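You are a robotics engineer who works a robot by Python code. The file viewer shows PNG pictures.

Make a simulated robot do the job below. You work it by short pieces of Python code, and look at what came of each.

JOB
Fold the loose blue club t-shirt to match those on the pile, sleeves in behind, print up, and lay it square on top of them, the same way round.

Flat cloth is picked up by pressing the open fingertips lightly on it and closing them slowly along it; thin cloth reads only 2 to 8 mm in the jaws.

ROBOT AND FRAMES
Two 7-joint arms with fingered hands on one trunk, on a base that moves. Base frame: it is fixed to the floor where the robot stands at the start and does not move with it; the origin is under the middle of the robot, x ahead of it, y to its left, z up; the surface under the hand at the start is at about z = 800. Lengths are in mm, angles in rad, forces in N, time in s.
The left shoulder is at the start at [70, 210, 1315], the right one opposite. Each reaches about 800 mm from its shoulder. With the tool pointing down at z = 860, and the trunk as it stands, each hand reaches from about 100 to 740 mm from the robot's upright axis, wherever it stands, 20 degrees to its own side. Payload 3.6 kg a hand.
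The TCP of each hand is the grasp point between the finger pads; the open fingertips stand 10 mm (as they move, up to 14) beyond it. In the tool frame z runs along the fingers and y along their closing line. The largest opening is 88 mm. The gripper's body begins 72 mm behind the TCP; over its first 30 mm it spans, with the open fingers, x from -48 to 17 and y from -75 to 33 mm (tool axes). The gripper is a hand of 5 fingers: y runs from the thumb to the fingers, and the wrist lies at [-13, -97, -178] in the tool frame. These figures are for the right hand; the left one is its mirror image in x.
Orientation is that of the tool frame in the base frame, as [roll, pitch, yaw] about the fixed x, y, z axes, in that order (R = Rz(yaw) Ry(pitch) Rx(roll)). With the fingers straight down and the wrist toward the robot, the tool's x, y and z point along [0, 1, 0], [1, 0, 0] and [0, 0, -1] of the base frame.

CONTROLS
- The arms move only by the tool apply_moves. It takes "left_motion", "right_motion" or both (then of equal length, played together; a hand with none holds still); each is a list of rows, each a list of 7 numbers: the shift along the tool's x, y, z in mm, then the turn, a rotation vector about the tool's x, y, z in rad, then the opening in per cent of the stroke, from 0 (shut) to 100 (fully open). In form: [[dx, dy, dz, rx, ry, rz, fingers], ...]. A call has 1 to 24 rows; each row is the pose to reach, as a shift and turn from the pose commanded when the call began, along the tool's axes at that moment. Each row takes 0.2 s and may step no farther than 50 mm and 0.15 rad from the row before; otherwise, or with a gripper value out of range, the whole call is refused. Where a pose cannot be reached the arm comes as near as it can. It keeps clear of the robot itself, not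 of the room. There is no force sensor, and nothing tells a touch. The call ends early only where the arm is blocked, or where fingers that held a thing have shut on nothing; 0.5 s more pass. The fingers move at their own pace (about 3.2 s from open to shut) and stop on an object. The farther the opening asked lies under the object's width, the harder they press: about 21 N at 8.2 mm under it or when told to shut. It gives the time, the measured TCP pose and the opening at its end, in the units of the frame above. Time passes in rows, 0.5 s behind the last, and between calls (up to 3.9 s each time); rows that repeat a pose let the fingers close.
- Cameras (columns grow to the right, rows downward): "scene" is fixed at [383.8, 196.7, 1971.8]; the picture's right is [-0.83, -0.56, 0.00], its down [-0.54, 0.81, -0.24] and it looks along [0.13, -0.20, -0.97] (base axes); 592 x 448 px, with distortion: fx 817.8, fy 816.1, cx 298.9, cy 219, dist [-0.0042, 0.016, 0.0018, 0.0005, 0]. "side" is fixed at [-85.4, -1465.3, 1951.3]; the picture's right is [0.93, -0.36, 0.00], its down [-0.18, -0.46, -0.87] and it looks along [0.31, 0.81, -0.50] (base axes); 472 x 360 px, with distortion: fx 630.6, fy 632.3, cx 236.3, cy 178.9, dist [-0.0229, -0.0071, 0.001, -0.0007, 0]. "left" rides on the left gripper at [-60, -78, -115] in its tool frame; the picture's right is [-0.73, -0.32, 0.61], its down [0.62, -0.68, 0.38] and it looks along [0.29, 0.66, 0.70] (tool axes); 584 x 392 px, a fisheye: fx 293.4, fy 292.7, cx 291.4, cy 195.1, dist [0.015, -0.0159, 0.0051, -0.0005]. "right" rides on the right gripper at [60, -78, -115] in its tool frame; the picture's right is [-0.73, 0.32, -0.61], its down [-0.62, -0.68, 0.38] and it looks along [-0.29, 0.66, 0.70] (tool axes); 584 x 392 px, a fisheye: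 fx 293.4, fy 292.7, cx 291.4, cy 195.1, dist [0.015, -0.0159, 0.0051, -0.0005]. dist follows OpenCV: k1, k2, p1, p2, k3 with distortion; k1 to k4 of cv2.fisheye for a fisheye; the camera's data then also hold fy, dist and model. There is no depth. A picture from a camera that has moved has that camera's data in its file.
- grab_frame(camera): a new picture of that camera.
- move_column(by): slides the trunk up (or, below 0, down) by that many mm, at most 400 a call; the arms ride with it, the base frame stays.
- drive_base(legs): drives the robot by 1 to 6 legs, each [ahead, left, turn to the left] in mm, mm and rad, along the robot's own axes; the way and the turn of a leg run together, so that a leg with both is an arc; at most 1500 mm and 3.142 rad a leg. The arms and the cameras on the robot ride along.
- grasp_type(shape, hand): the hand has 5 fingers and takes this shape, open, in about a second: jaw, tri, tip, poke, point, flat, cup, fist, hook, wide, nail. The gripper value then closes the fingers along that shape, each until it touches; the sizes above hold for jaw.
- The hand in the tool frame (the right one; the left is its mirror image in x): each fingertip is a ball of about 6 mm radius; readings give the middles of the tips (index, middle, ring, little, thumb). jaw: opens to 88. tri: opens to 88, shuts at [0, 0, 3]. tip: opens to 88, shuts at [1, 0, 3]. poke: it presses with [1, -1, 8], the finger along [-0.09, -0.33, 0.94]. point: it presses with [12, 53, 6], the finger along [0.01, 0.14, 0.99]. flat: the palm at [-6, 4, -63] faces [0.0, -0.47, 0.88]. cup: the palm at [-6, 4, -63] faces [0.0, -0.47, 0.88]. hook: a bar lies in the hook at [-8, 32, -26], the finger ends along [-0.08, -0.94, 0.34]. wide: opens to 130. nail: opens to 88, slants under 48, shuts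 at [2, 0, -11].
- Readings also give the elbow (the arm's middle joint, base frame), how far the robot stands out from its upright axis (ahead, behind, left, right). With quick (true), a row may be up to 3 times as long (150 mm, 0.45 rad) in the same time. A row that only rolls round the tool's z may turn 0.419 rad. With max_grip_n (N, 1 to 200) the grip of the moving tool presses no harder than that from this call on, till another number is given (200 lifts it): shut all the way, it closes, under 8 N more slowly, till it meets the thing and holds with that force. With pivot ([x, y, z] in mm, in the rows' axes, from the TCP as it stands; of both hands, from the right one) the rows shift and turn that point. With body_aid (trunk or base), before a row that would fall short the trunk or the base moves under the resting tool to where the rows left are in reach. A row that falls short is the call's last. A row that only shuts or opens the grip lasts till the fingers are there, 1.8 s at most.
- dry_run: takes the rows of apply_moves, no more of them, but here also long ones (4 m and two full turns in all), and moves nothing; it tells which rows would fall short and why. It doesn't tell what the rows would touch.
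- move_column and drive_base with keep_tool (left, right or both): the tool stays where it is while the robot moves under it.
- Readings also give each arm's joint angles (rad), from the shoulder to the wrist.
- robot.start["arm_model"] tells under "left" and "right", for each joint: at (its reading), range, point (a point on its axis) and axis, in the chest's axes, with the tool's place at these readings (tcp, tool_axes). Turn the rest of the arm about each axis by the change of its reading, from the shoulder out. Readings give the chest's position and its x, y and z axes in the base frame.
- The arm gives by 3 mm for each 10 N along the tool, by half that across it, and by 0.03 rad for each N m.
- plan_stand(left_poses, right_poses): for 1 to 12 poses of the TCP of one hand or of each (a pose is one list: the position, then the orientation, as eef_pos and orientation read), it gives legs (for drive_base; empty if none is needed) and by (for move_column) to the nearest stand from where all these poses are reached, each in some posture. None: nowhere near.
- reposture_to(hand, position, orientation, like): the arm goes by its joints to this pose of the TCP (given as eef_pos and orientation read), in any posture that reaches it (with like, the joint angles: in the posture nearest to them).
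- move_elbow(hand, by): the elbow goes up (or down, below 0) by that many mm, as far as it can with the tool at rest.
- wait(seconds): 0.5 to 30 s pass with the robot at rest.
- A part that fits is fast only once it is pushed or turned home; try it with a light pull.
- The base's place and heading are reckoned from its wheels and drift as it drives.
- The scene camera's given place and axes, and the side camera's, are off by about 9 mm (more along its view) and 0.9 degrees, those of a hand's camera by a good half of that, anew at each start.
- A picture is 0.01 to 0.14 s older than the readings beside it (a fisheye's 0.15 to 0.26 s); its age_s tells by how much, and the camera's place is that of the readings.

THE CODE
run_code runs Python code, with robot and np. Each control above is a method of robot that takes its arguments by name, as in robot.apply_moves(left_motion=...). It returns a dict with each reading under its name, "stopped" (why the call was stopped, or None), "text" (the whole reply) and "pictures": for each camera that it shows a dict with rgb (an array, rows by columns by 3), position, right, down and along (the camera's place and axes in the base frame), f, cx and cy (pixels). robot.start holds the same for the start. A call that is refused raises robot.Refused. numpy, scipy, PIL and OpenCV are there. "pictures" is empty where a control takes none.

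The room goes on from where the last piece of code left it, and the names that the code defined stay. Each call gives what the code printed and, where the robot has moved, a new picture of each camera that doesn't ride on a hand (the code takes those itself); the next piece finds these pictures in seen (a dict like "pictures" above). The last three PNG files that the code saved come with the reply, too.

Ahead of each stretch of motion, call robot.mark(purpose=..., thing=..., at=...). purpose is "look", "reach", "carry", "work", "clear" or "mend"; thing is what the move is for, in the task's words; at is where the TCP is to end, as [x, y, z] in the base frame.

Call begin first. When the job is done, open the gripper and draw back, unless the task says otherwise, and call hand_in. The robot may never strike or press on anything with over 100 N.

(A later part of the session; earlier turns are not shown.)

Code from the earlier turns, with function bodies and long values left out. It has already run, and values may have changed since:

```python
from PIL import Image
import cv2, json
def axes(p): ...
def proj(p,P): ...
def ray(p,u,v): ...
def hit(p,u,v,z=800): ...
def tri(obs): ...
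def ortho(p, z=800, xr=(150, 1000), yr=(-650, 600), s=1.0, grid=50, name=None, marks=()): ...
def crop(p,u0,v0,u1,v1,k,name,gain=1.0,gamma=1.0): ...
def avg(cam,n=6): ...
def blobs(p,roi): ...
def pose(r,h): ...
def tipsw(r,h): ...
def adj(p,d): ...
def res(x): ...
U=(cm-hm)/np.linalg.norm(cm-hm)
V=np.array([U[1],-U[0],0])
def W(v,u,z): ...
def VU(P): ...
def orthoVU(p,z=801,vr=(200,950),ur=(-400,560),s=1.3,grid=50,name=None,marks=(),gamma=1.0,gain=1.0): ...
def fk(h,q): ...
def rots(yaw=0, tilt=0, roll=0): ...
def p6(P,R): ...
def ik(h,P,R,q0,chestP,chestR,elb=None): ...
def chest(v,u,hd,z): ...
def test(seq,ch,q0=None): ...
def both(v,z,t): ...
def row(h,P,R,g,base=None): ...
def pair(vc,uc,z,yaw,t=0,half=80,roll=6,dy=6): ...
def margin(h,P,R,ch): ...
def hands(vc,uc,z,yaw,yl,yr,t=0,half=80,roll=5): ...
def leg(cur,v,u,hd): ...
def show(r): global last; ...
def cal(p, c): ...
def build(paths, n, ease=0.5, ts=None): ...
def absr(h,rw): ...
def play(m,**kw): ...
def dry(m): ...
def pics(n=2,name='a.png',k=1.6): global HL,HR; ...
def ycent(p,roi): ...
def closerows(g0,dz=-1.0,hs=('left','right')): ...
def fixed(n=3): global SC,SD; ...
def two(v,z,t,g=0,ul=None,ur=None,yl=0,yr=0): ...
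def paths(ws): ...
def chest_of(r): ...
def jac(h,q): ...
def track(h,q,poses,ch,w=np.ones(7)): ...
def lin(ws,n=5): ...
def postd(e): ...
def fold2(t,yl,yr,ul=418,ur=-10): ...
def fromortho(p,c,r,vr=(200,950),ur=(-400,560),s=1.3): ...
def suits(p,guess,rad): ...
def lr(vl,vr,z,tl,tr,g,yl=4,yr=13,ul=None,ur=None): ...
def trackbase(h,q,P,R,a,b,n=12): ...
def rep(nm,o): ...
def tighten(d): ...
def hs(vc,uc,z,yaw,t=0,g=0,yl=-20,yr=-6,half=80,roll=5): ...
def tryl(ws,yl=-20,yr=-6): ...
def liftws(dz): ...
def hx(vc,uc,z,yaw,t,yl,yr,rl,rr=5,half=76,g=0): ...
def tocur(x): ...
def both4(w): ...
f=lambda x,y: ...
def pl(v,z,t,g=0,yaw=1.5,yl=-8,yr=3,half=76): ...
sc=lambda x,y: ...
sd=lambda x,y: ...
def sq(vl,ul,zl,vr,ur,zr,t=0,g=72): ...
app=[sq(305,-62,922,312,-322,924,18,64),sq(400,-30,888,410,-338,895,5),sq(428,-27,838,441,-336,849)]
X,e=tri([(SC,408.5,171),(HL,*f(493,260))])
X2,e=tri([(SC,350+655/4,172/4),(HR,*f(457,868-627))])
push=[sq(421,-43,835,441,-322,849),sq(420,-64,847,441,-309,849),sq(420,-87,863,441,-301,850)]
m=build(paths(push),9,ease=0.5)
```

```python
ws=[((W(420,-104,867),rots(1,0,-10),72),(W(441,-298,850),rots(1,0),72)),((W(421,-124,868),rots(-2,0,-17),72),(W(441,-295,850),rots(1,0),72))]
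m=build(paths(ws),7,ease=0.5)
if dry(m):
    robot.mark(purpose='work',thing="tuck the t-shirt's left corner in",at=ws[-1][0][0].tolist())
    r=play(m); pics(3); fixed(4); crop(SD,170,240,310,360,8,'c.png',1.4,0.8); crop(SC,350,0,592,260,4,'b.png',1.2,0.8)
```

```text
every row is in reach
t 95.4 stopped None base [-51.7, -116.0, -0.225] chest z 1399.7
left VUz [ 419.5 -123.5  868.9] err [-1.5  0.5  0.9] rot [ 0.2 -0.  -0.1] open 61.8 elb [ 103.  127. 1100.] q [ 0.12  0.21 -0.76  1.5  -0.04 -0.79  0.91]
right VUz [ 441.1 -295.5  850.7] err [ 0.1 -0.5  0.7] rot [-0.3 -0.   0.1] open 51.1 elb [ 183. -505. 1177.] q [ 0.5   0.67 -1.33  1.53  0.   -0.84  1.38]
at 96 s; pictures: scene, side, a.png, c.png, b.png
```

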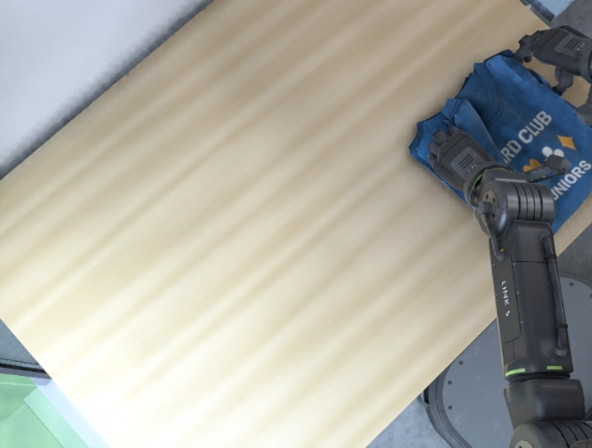

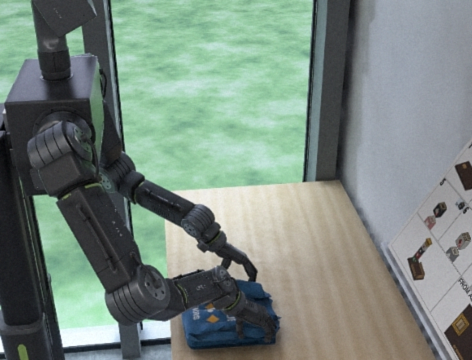

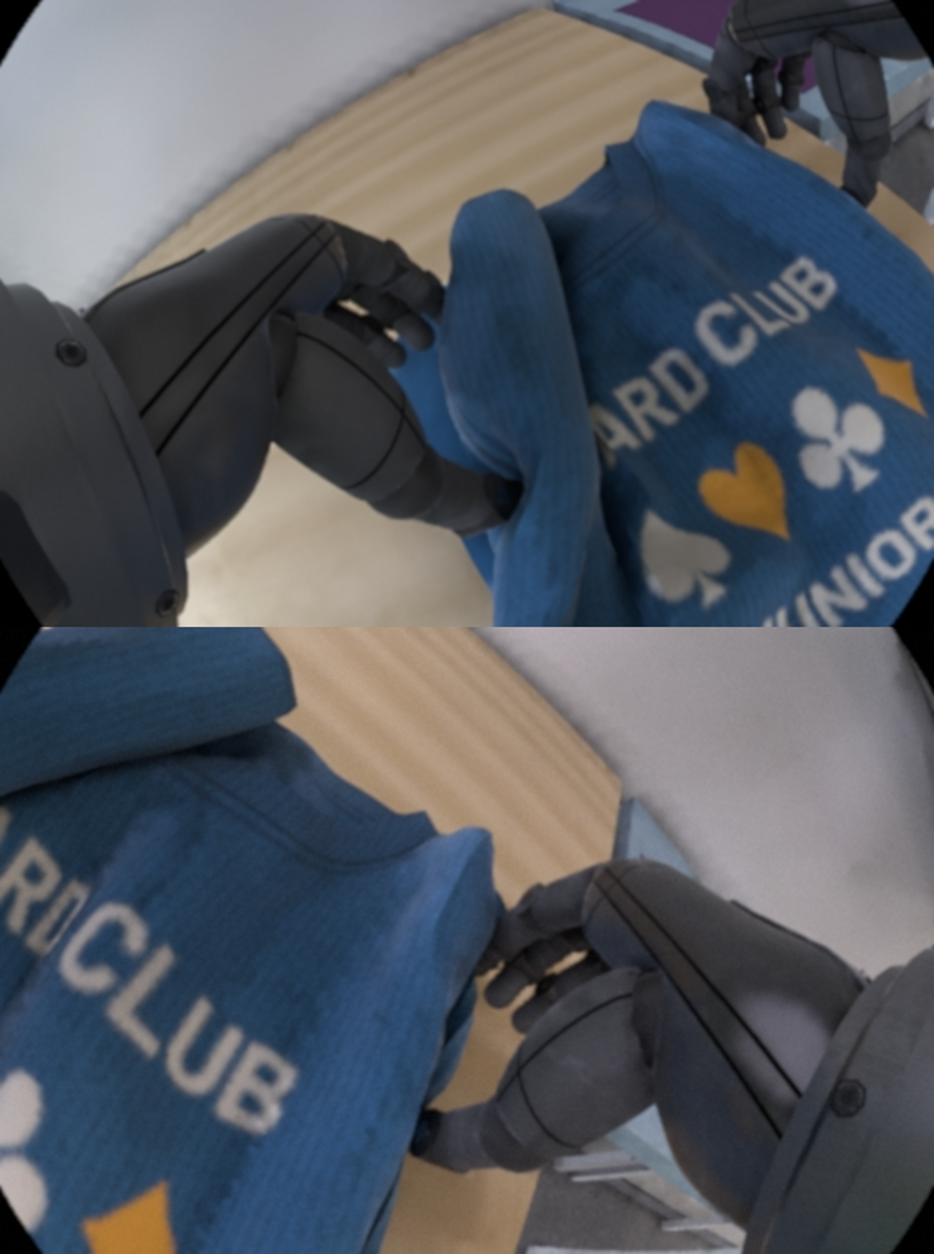

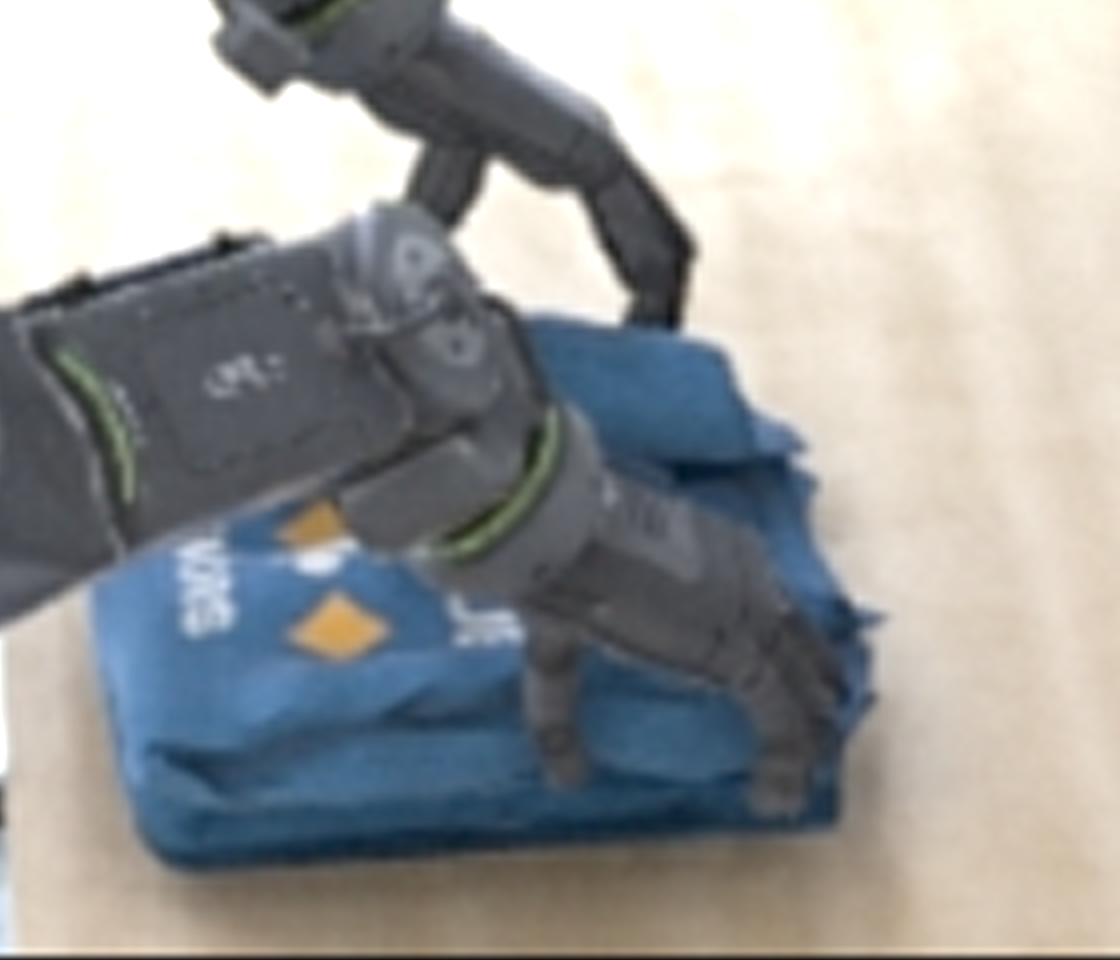

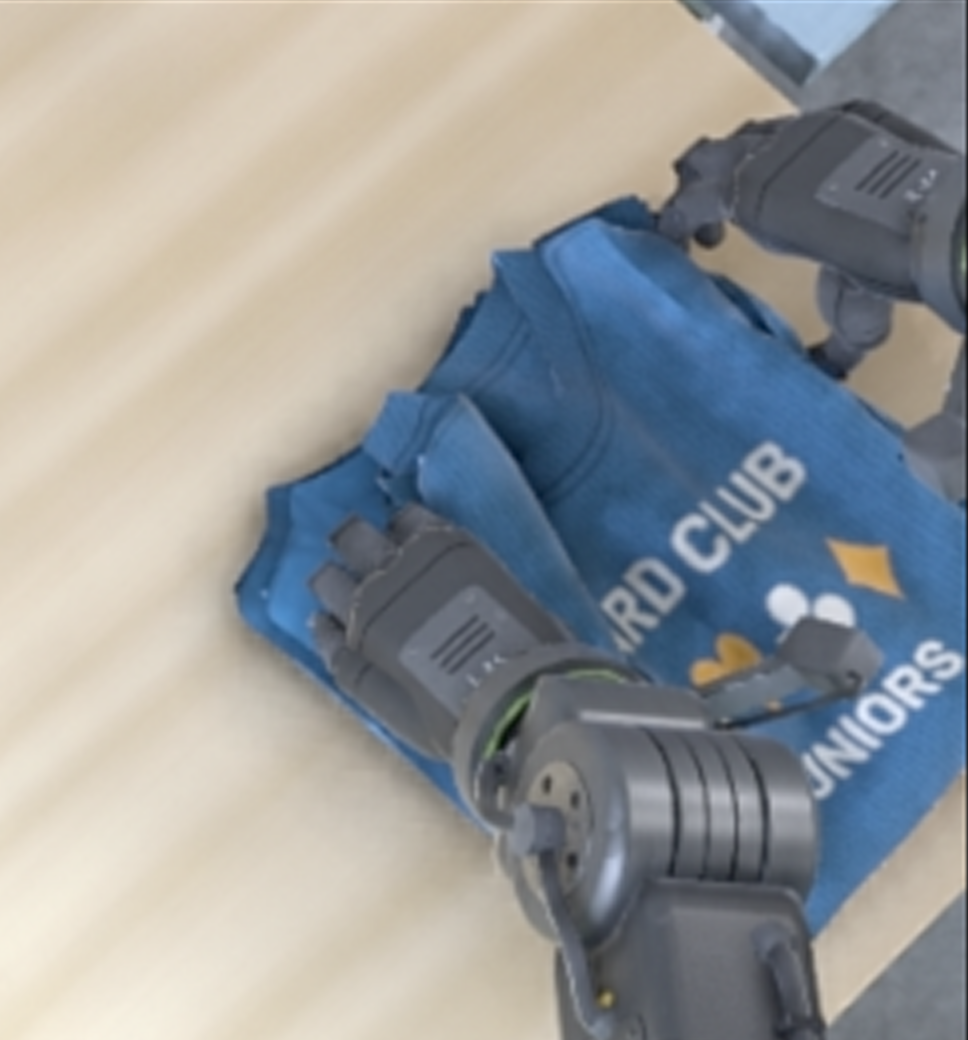

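```python
ws=[((W(420,-95,866),rots(0,0,-12),72),(W(441,-308,851),rots(1,0),72)),((W(418,-55,868),rots(0,0,-5),72),(W(438,-328,860),rots(1,0),72)),((W(400,-25,895),rots(0,5,0),72),(W(415,-345,895),rots(1,5),72))]
m=build(paths(ws),9,ease=0.5)
for k_ in m:
    for x in m[k_]: x[6]=72.
if dry(m):
    robot.mark(purpose='clear',thing="the folded t-shirt on the pile",at=ws[-1][0][0].tolist())
    r=play(m); pics(3); fixed(4); crop(SD,170,240,310,360,8,'c.png',1.4,0.8); crop(SC,350,0,592,260,4,'b.png',1.2,0.8)
```

```text
every row is in reach
t 98.2 stopped None base [-51.7, -116.0, -0.225] chest z 1400.2
left VUz [399.1 -24.9 895.3] err [-0.9  0.1  0.3] rot [-0.  -0.2 -0.1] open 63.6 elb [  64.  175. 1107.] q [-0.02  0.36 -0.71  1.78 -0.29 -1.    0.91]
right VUz [ 414.5 -345.   895.6] err [-0.5 -0.   0.6] rot [ 0.1  0.  -0. ] open 62.9 elb [ 149. -562. 1212.] q [ 0.43  0.91 -1.3   1.8  -0.11 -0.85  1.47]
at 98 s; pictures: scene, side, a.png, c.png, b.png
```

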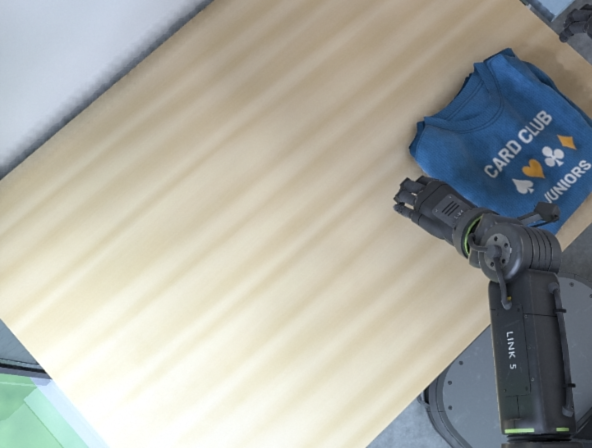

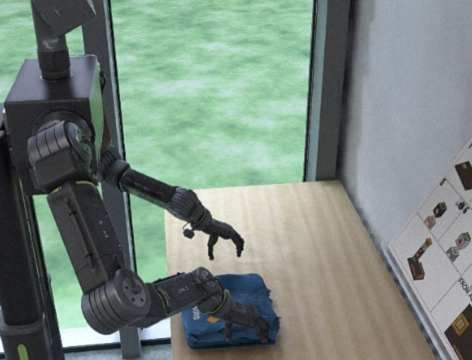

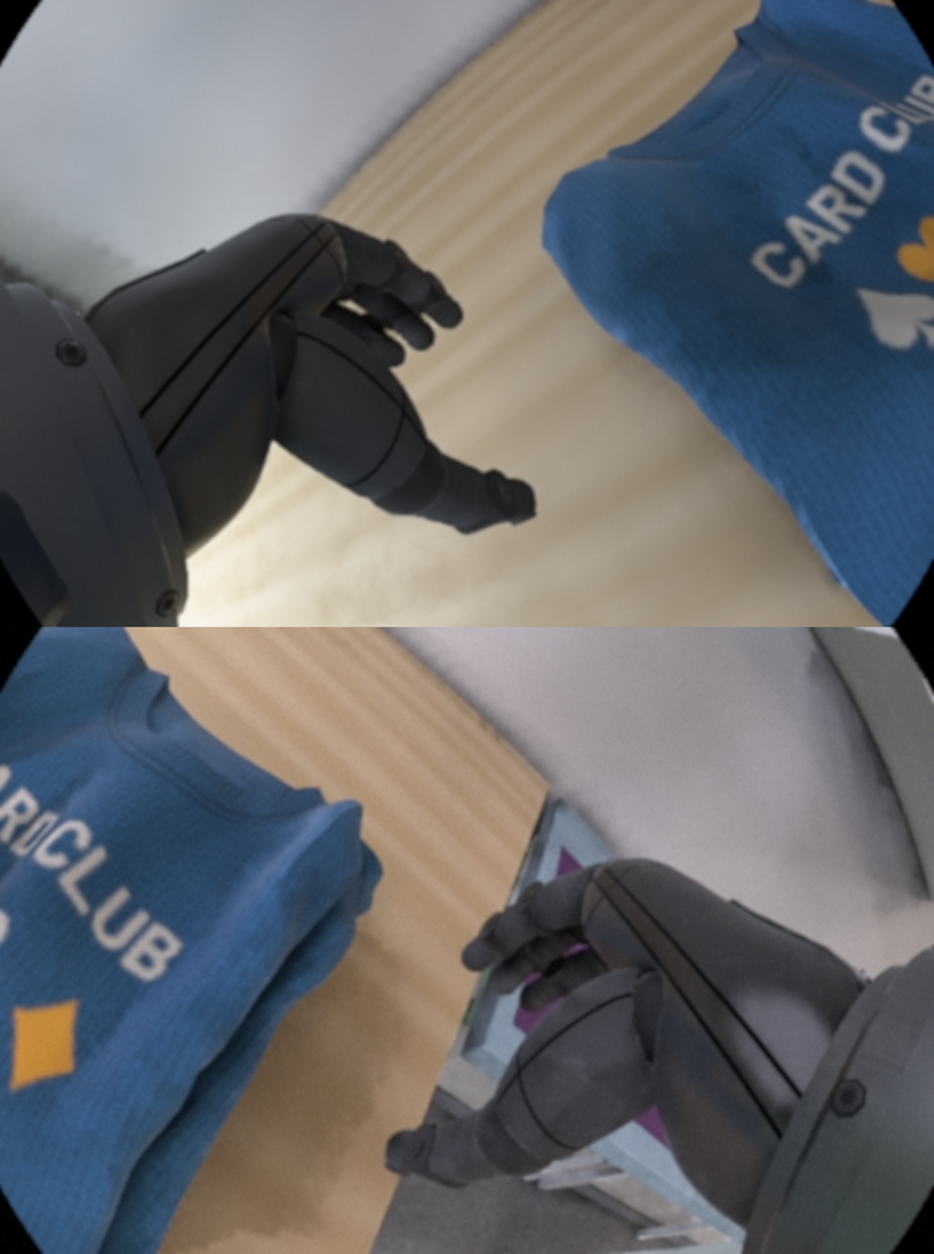

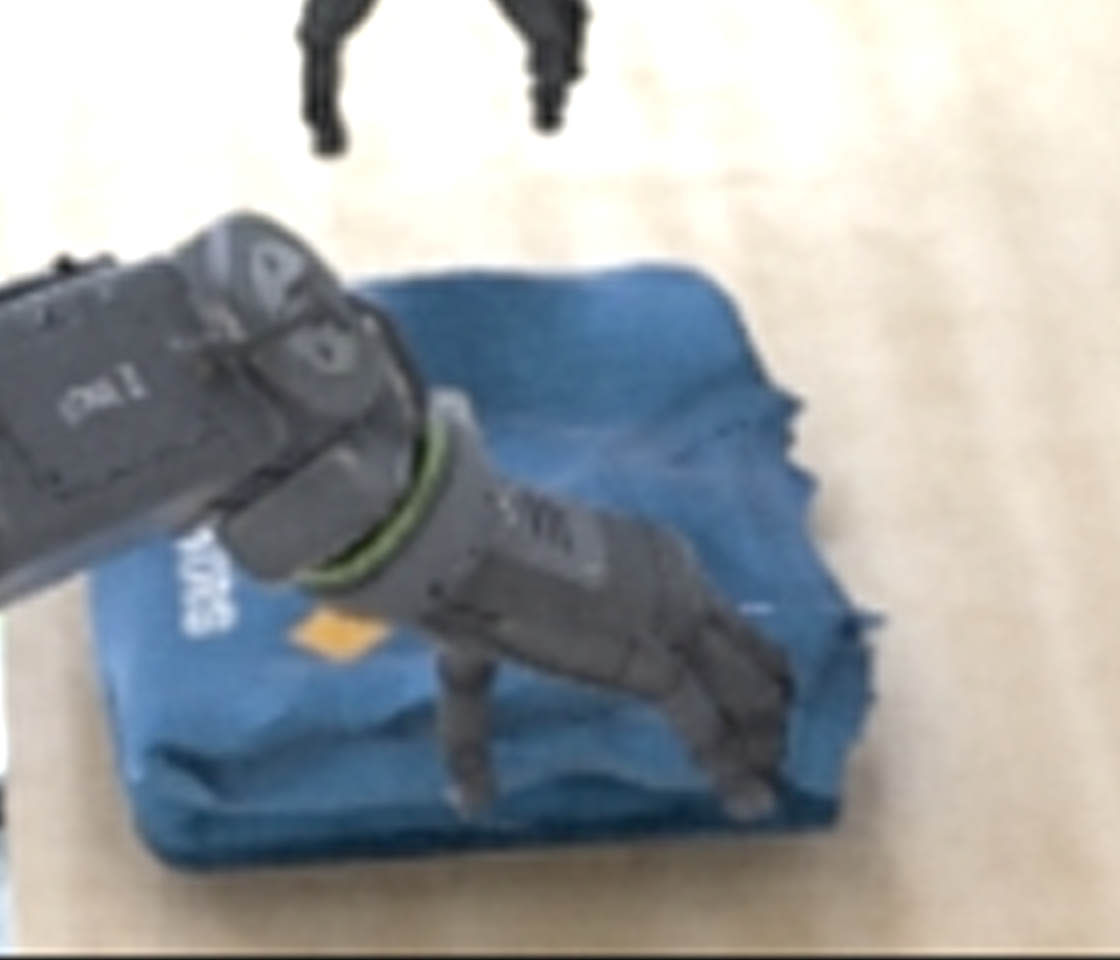

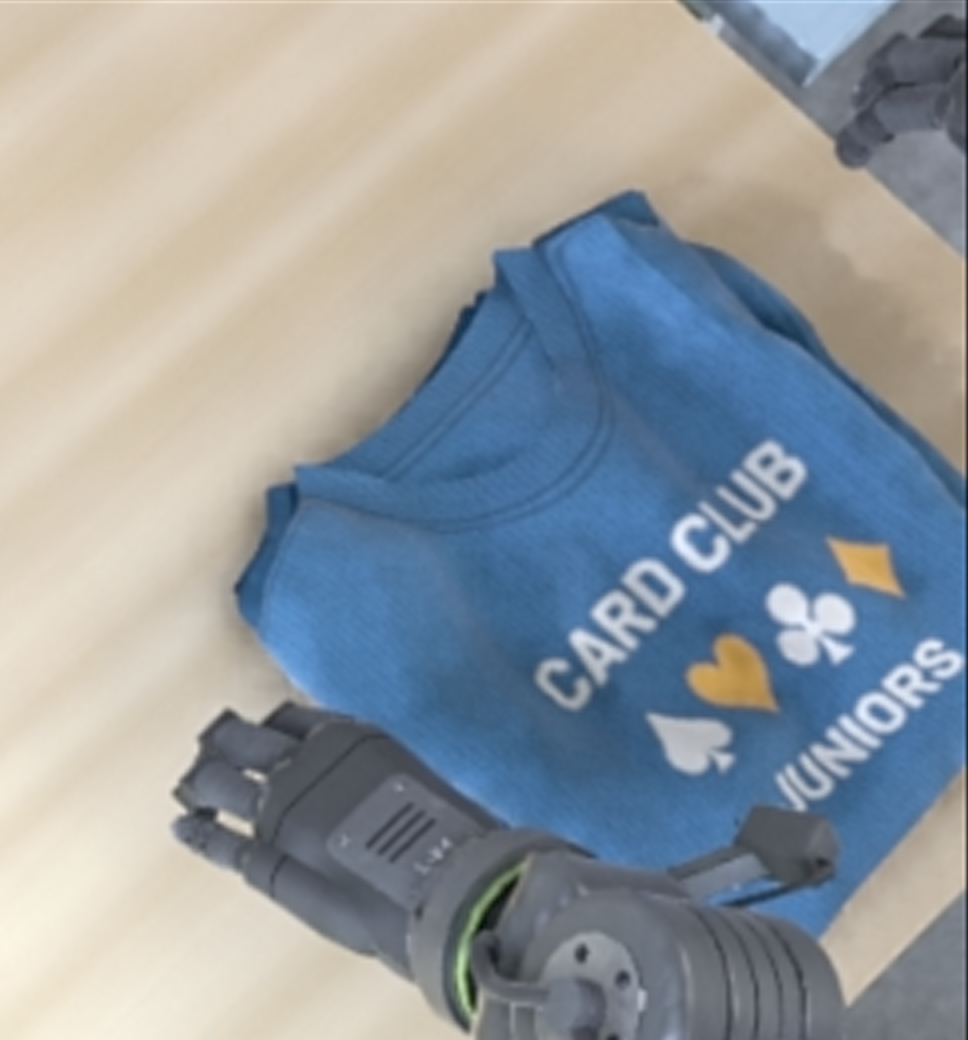

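```python
ws=[sq(320,-35,935,330,-340,940,12),sq(195,-50,960,195,-330,960,25)]
m=build(paths(ws),9,ease=0.8)
for k_ in m:
    for x in m[k_]: x[6]=72.
if dry(m):
    robot.mark(purpose='clear',thing="the folded t-shirt on the pile",at=ws[-1][0][0].tolist())
    r=play(m); pics(3); fixed(8); crop(SD,170,262,290,360,10,'c.png',1.4,0.8)
    o0=orthoVU(SC,850,(220,600),(-350,-40),2.0,gain=1.2,grid=10)
    o1=orthoVU(SC,875,(220,600),(-350,-40),2.0,gain=1.2,grid=10)
    Image.fromarray(np.hstack([o0,o1])).save('b.png')
```

```text
every row is in reach
t 101.2 stopped None base [-51.7, -116.0, -0.225] chest z 1400.3
left VUz [193.5 -50.  959.9] err [-1.5 -0.  -0.1] rot [-0.  -0.2 -0.2] open 63.6 elb [-110.  203. 1165.] q [-0.65  0.48 -0.91  2.12 -1.37 -1.01  1.5 ]
right VUz [ 194.  -329.9  959.7] err [-1.   0.1 -0.3] rot [-0.  -0.1 -0.1] open 62.9 elb [  14. -594. 1233.] q [-0.28  1.07 -1.33  2.21 -1.22 -1.29  1.93]
at 101 s; pictures: scene, side, a.png, c.png, b.png
```

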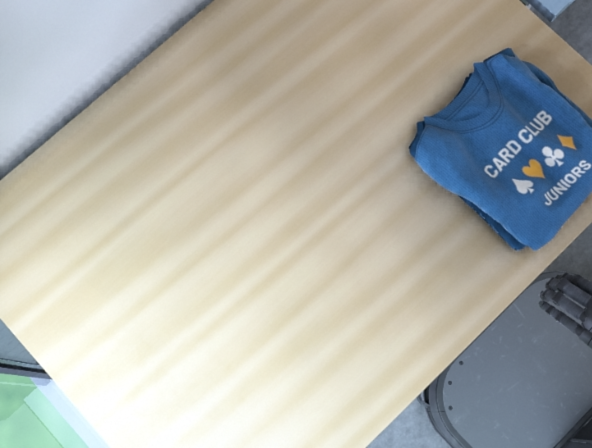

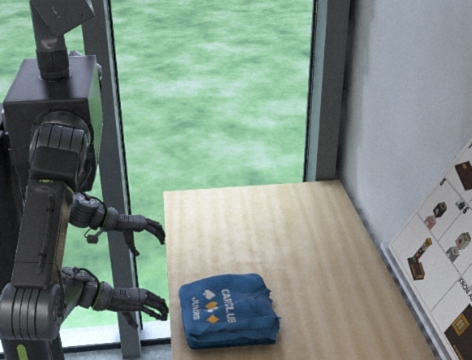

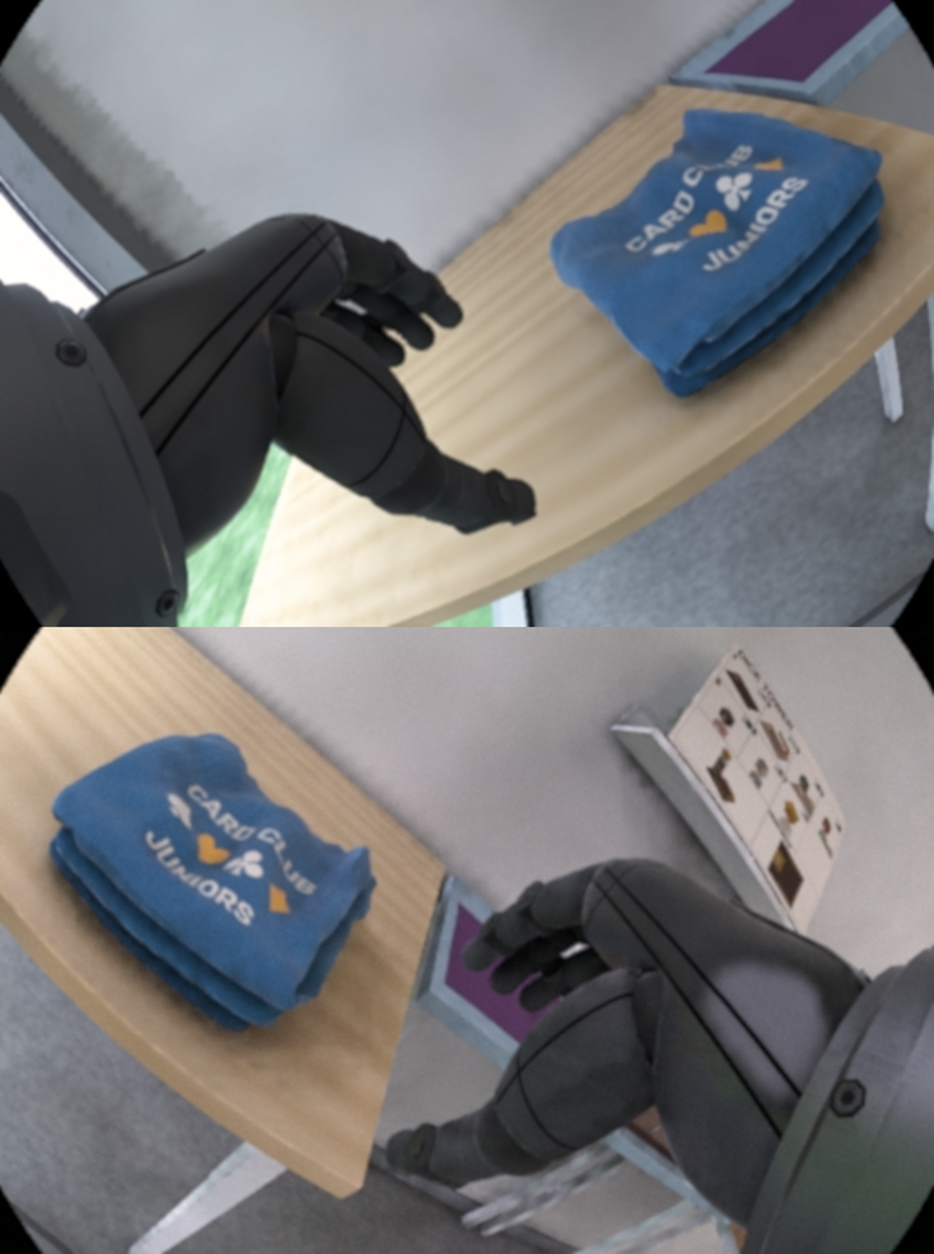

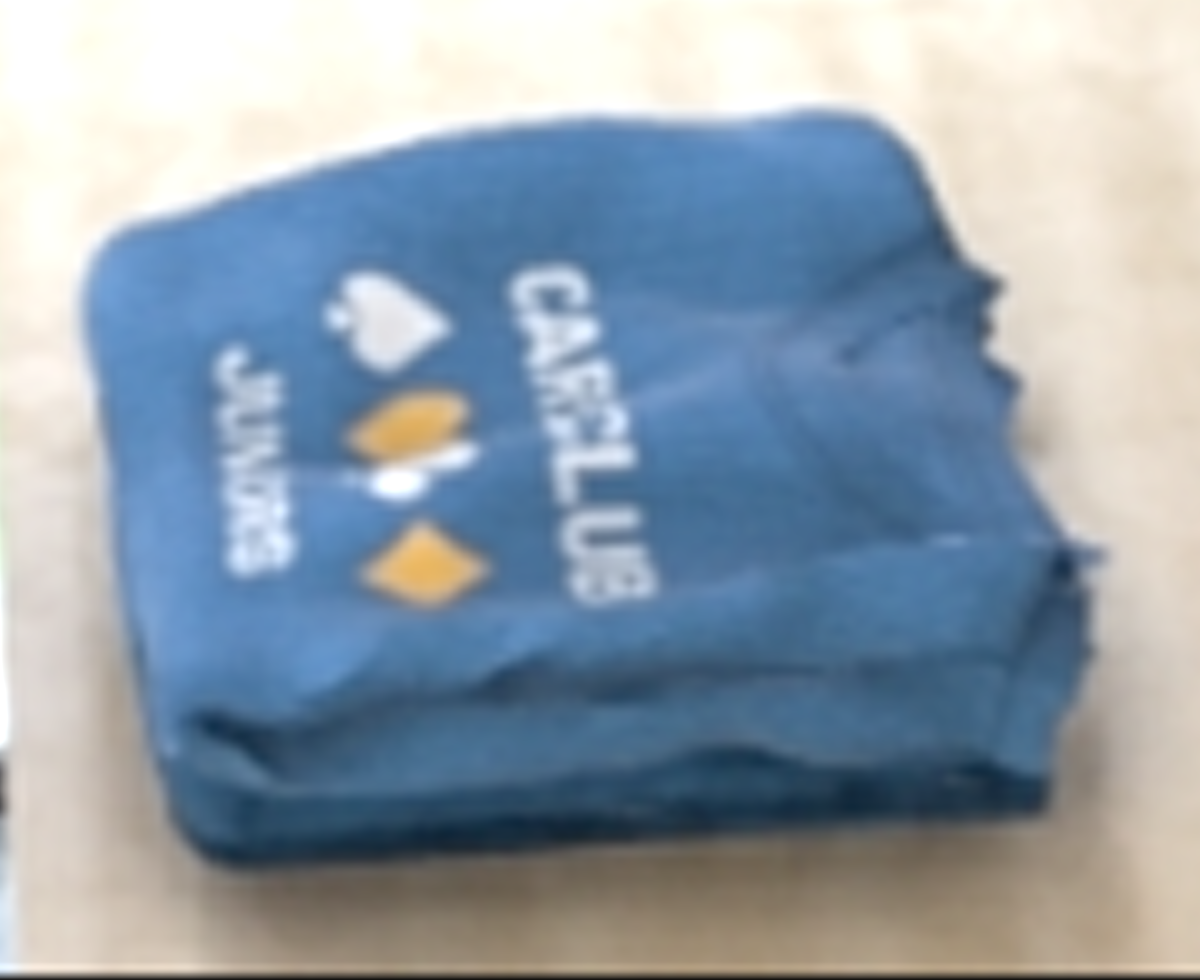

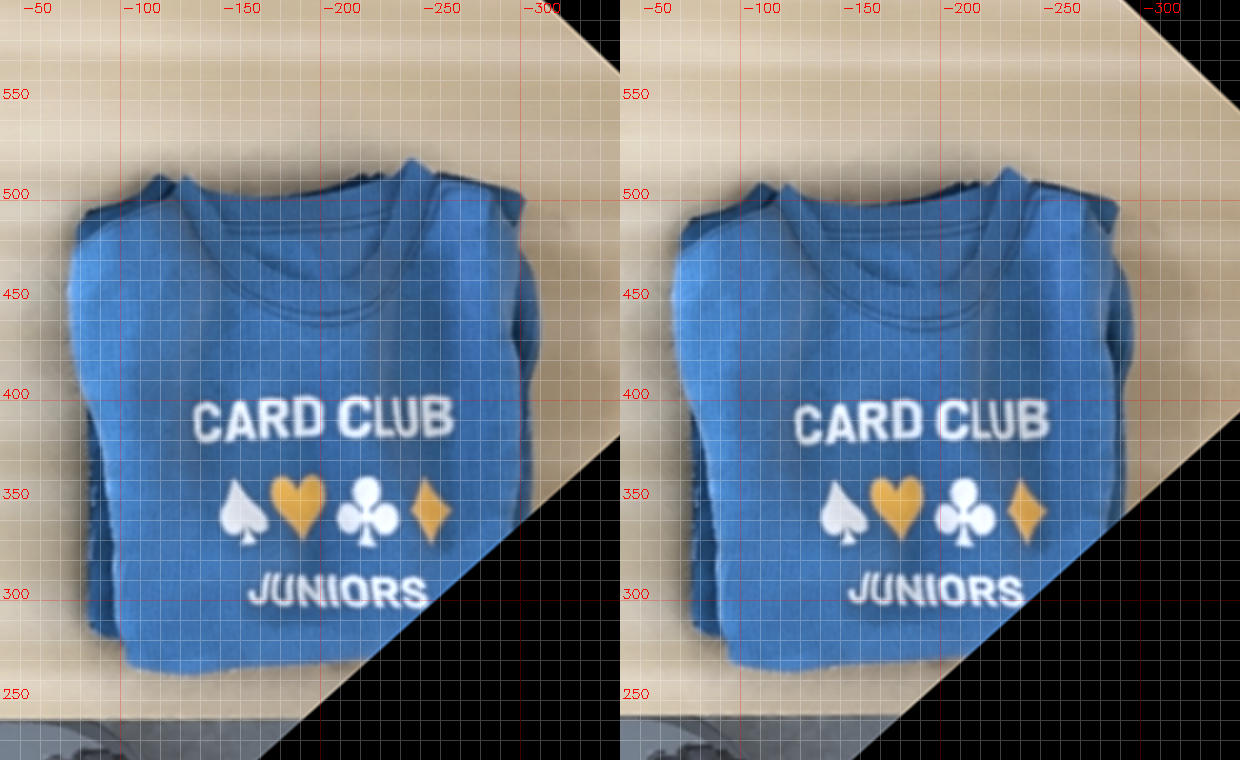

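```python
def mask(p):
    im=p['rgb'].astype(float); m=((im[...,2]-im[...,0])>0.33*im[...,2]).astype(np.uint8)
    n,lab,st,c=cv2.connectedComponentsWithStats(m)
    u,v=proj(p,W(420,-140,860)).round().astype(int)
    m=(lab==lab[v,u]).astype(np.uint8)
    cs,_=cv2.findContours(m,cv2.RETR_EXTERNAL,cv2.CHAIN_APPROX_NONE); cv2.drawContours(m,cs,-1,1,-1); return m
dr=-(1*V+4.5*U)
cams=[SC,SD,adj(HL,np.r_[dr,0,0,0]),adj(HR,np.r_[dr,0,0,0])]
vs=np.arange(240,540,2.);us=np.arange(-330,-40,2.);zs=np.arange(838,930,2.)
A_,B_,Z_=np.meshgrid(vs,us,zs,indexing='ij'); P=A_[...,None]*V+B_[...,None]*U+Z_[...,None]*np.array([0,0,1.])
occ=np.ones(A_.shape,bool)
for p in cams:
    m=mask(p); uv=proj(p,P).round().astype(int); H,Wd=m.shape
    ins=(uv[...,0]>=0)&(uv[...,0]<Wd)&(uv[...,1]>=0)&(uv[...,1]<H)
    occ&=~ins|(m[np.clip(uv[...,1],0,H-1),np.clip(uv[...,0],0,Wd-1)]>0)
for v in range(270,520,20):
    i=int((v-240)/2); o=occ[i]; uu=us[o.any(1)]
    if len(uu): print(v,'U',uu.max(),uu.min(),'w',uu.max()-uu.min())
vv=vs[occ.any((1,2))]; print('V',vv.min(),vv.max())
for nm,obs in (('right shoulder top',[(cams[2],*f(686,111)),(cams[3],*f(364,848-627))]),('left shoulder top',[(cams[2],*f(562,228)),(cams[3],*f(212,735-627))])):
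    X,e=tri(obs); print(nm,VU(X).round(),e)
crop(HL,330,50,584,260,4.5,'a.png',1.5,0.8); crop(HR,10,50,260,270,4.5,'b.png',1.5,0.8)
```

```text
270 U -108.0 -264.0 w 156.0
290 U -98.0 -298.0 w 200.0
310 U -96.0 -304.0 w 208.0
330 U -94.0 -306.0 w 212.0
350 U -90.0 -304.0 w 214.0
370 U -88.0 -304.0 w 216.0
390 U -84.0 -304.0 w 220.0
410 U -78.0 -302.0 w 224.0
430 U -76.0 -302.0 w 226.0
450 U -76.0 -304.0 w 228.0
470 U -76.0 -304.0 w 228.0
490 U -82.0 -300.0 w 218.0
510 U -126.0 -276.0 w 150.0
V 266.0 516.0
right shoulder top [ 496. -268.  874.] [array([0.6, 0.7]), array([ 0.6, -0.7])]
left shoulder top [ 438. -102.  884.] [array([1.5, 1.5]), array([ 1.3, -1.7])]
at 101 s; pictures: a.png, b.png
```

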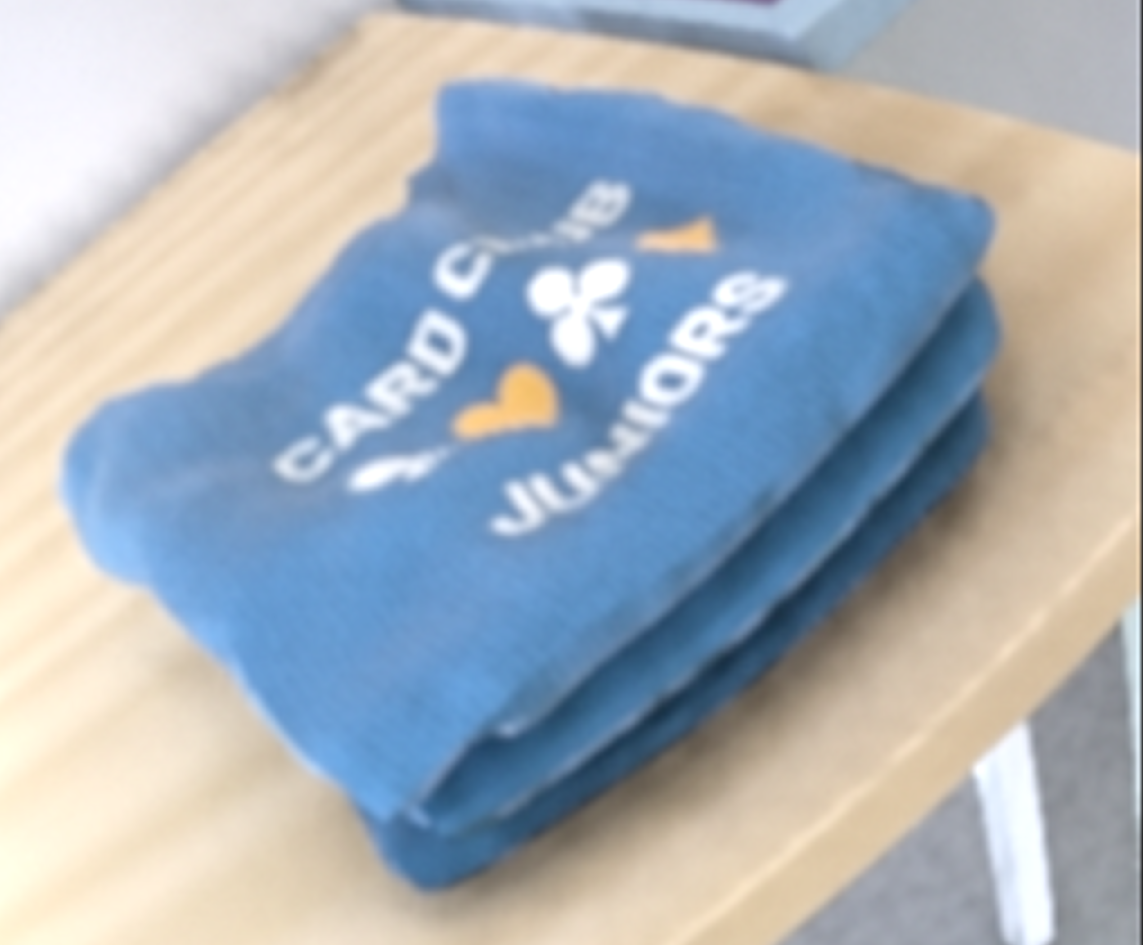

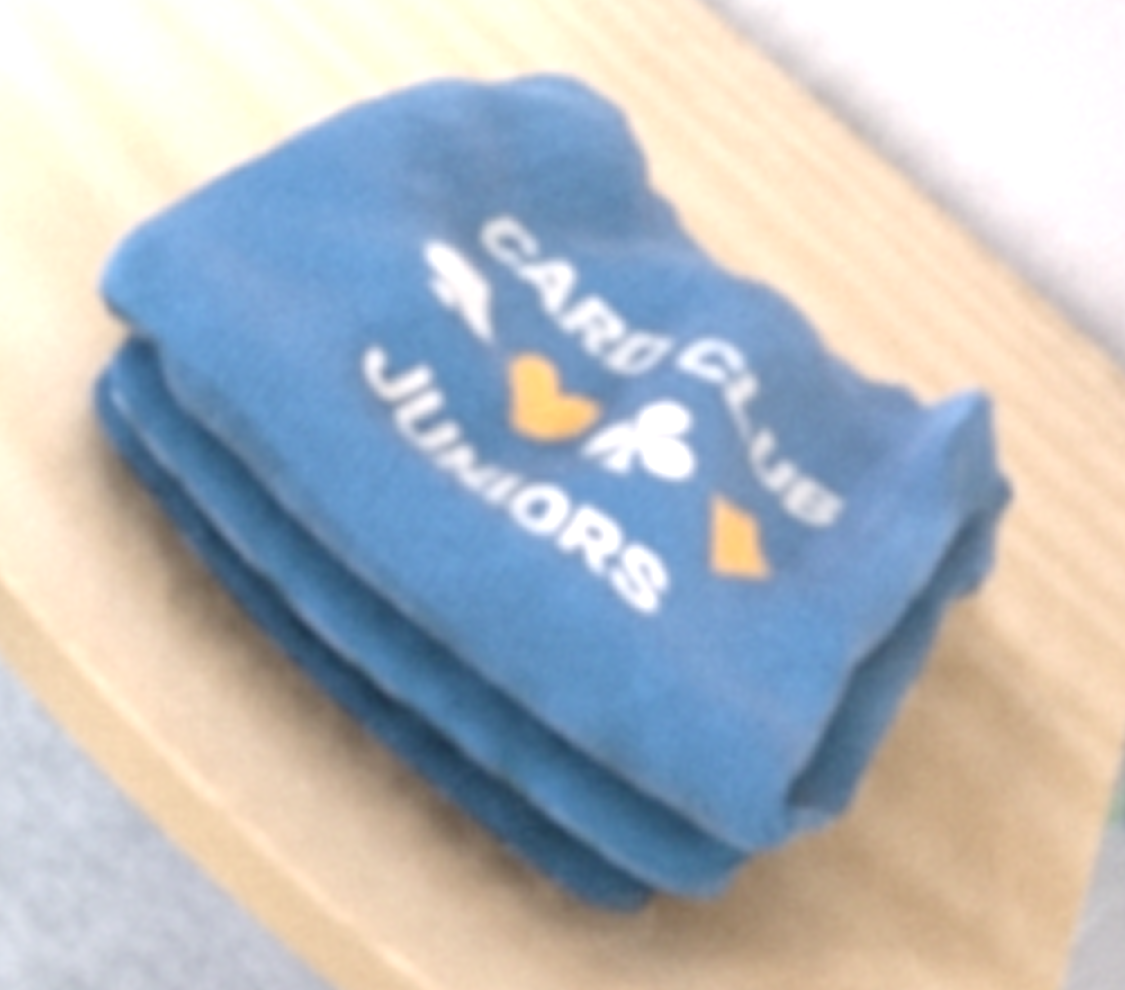

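Request:
hand_in()

```text
Handed in.
```

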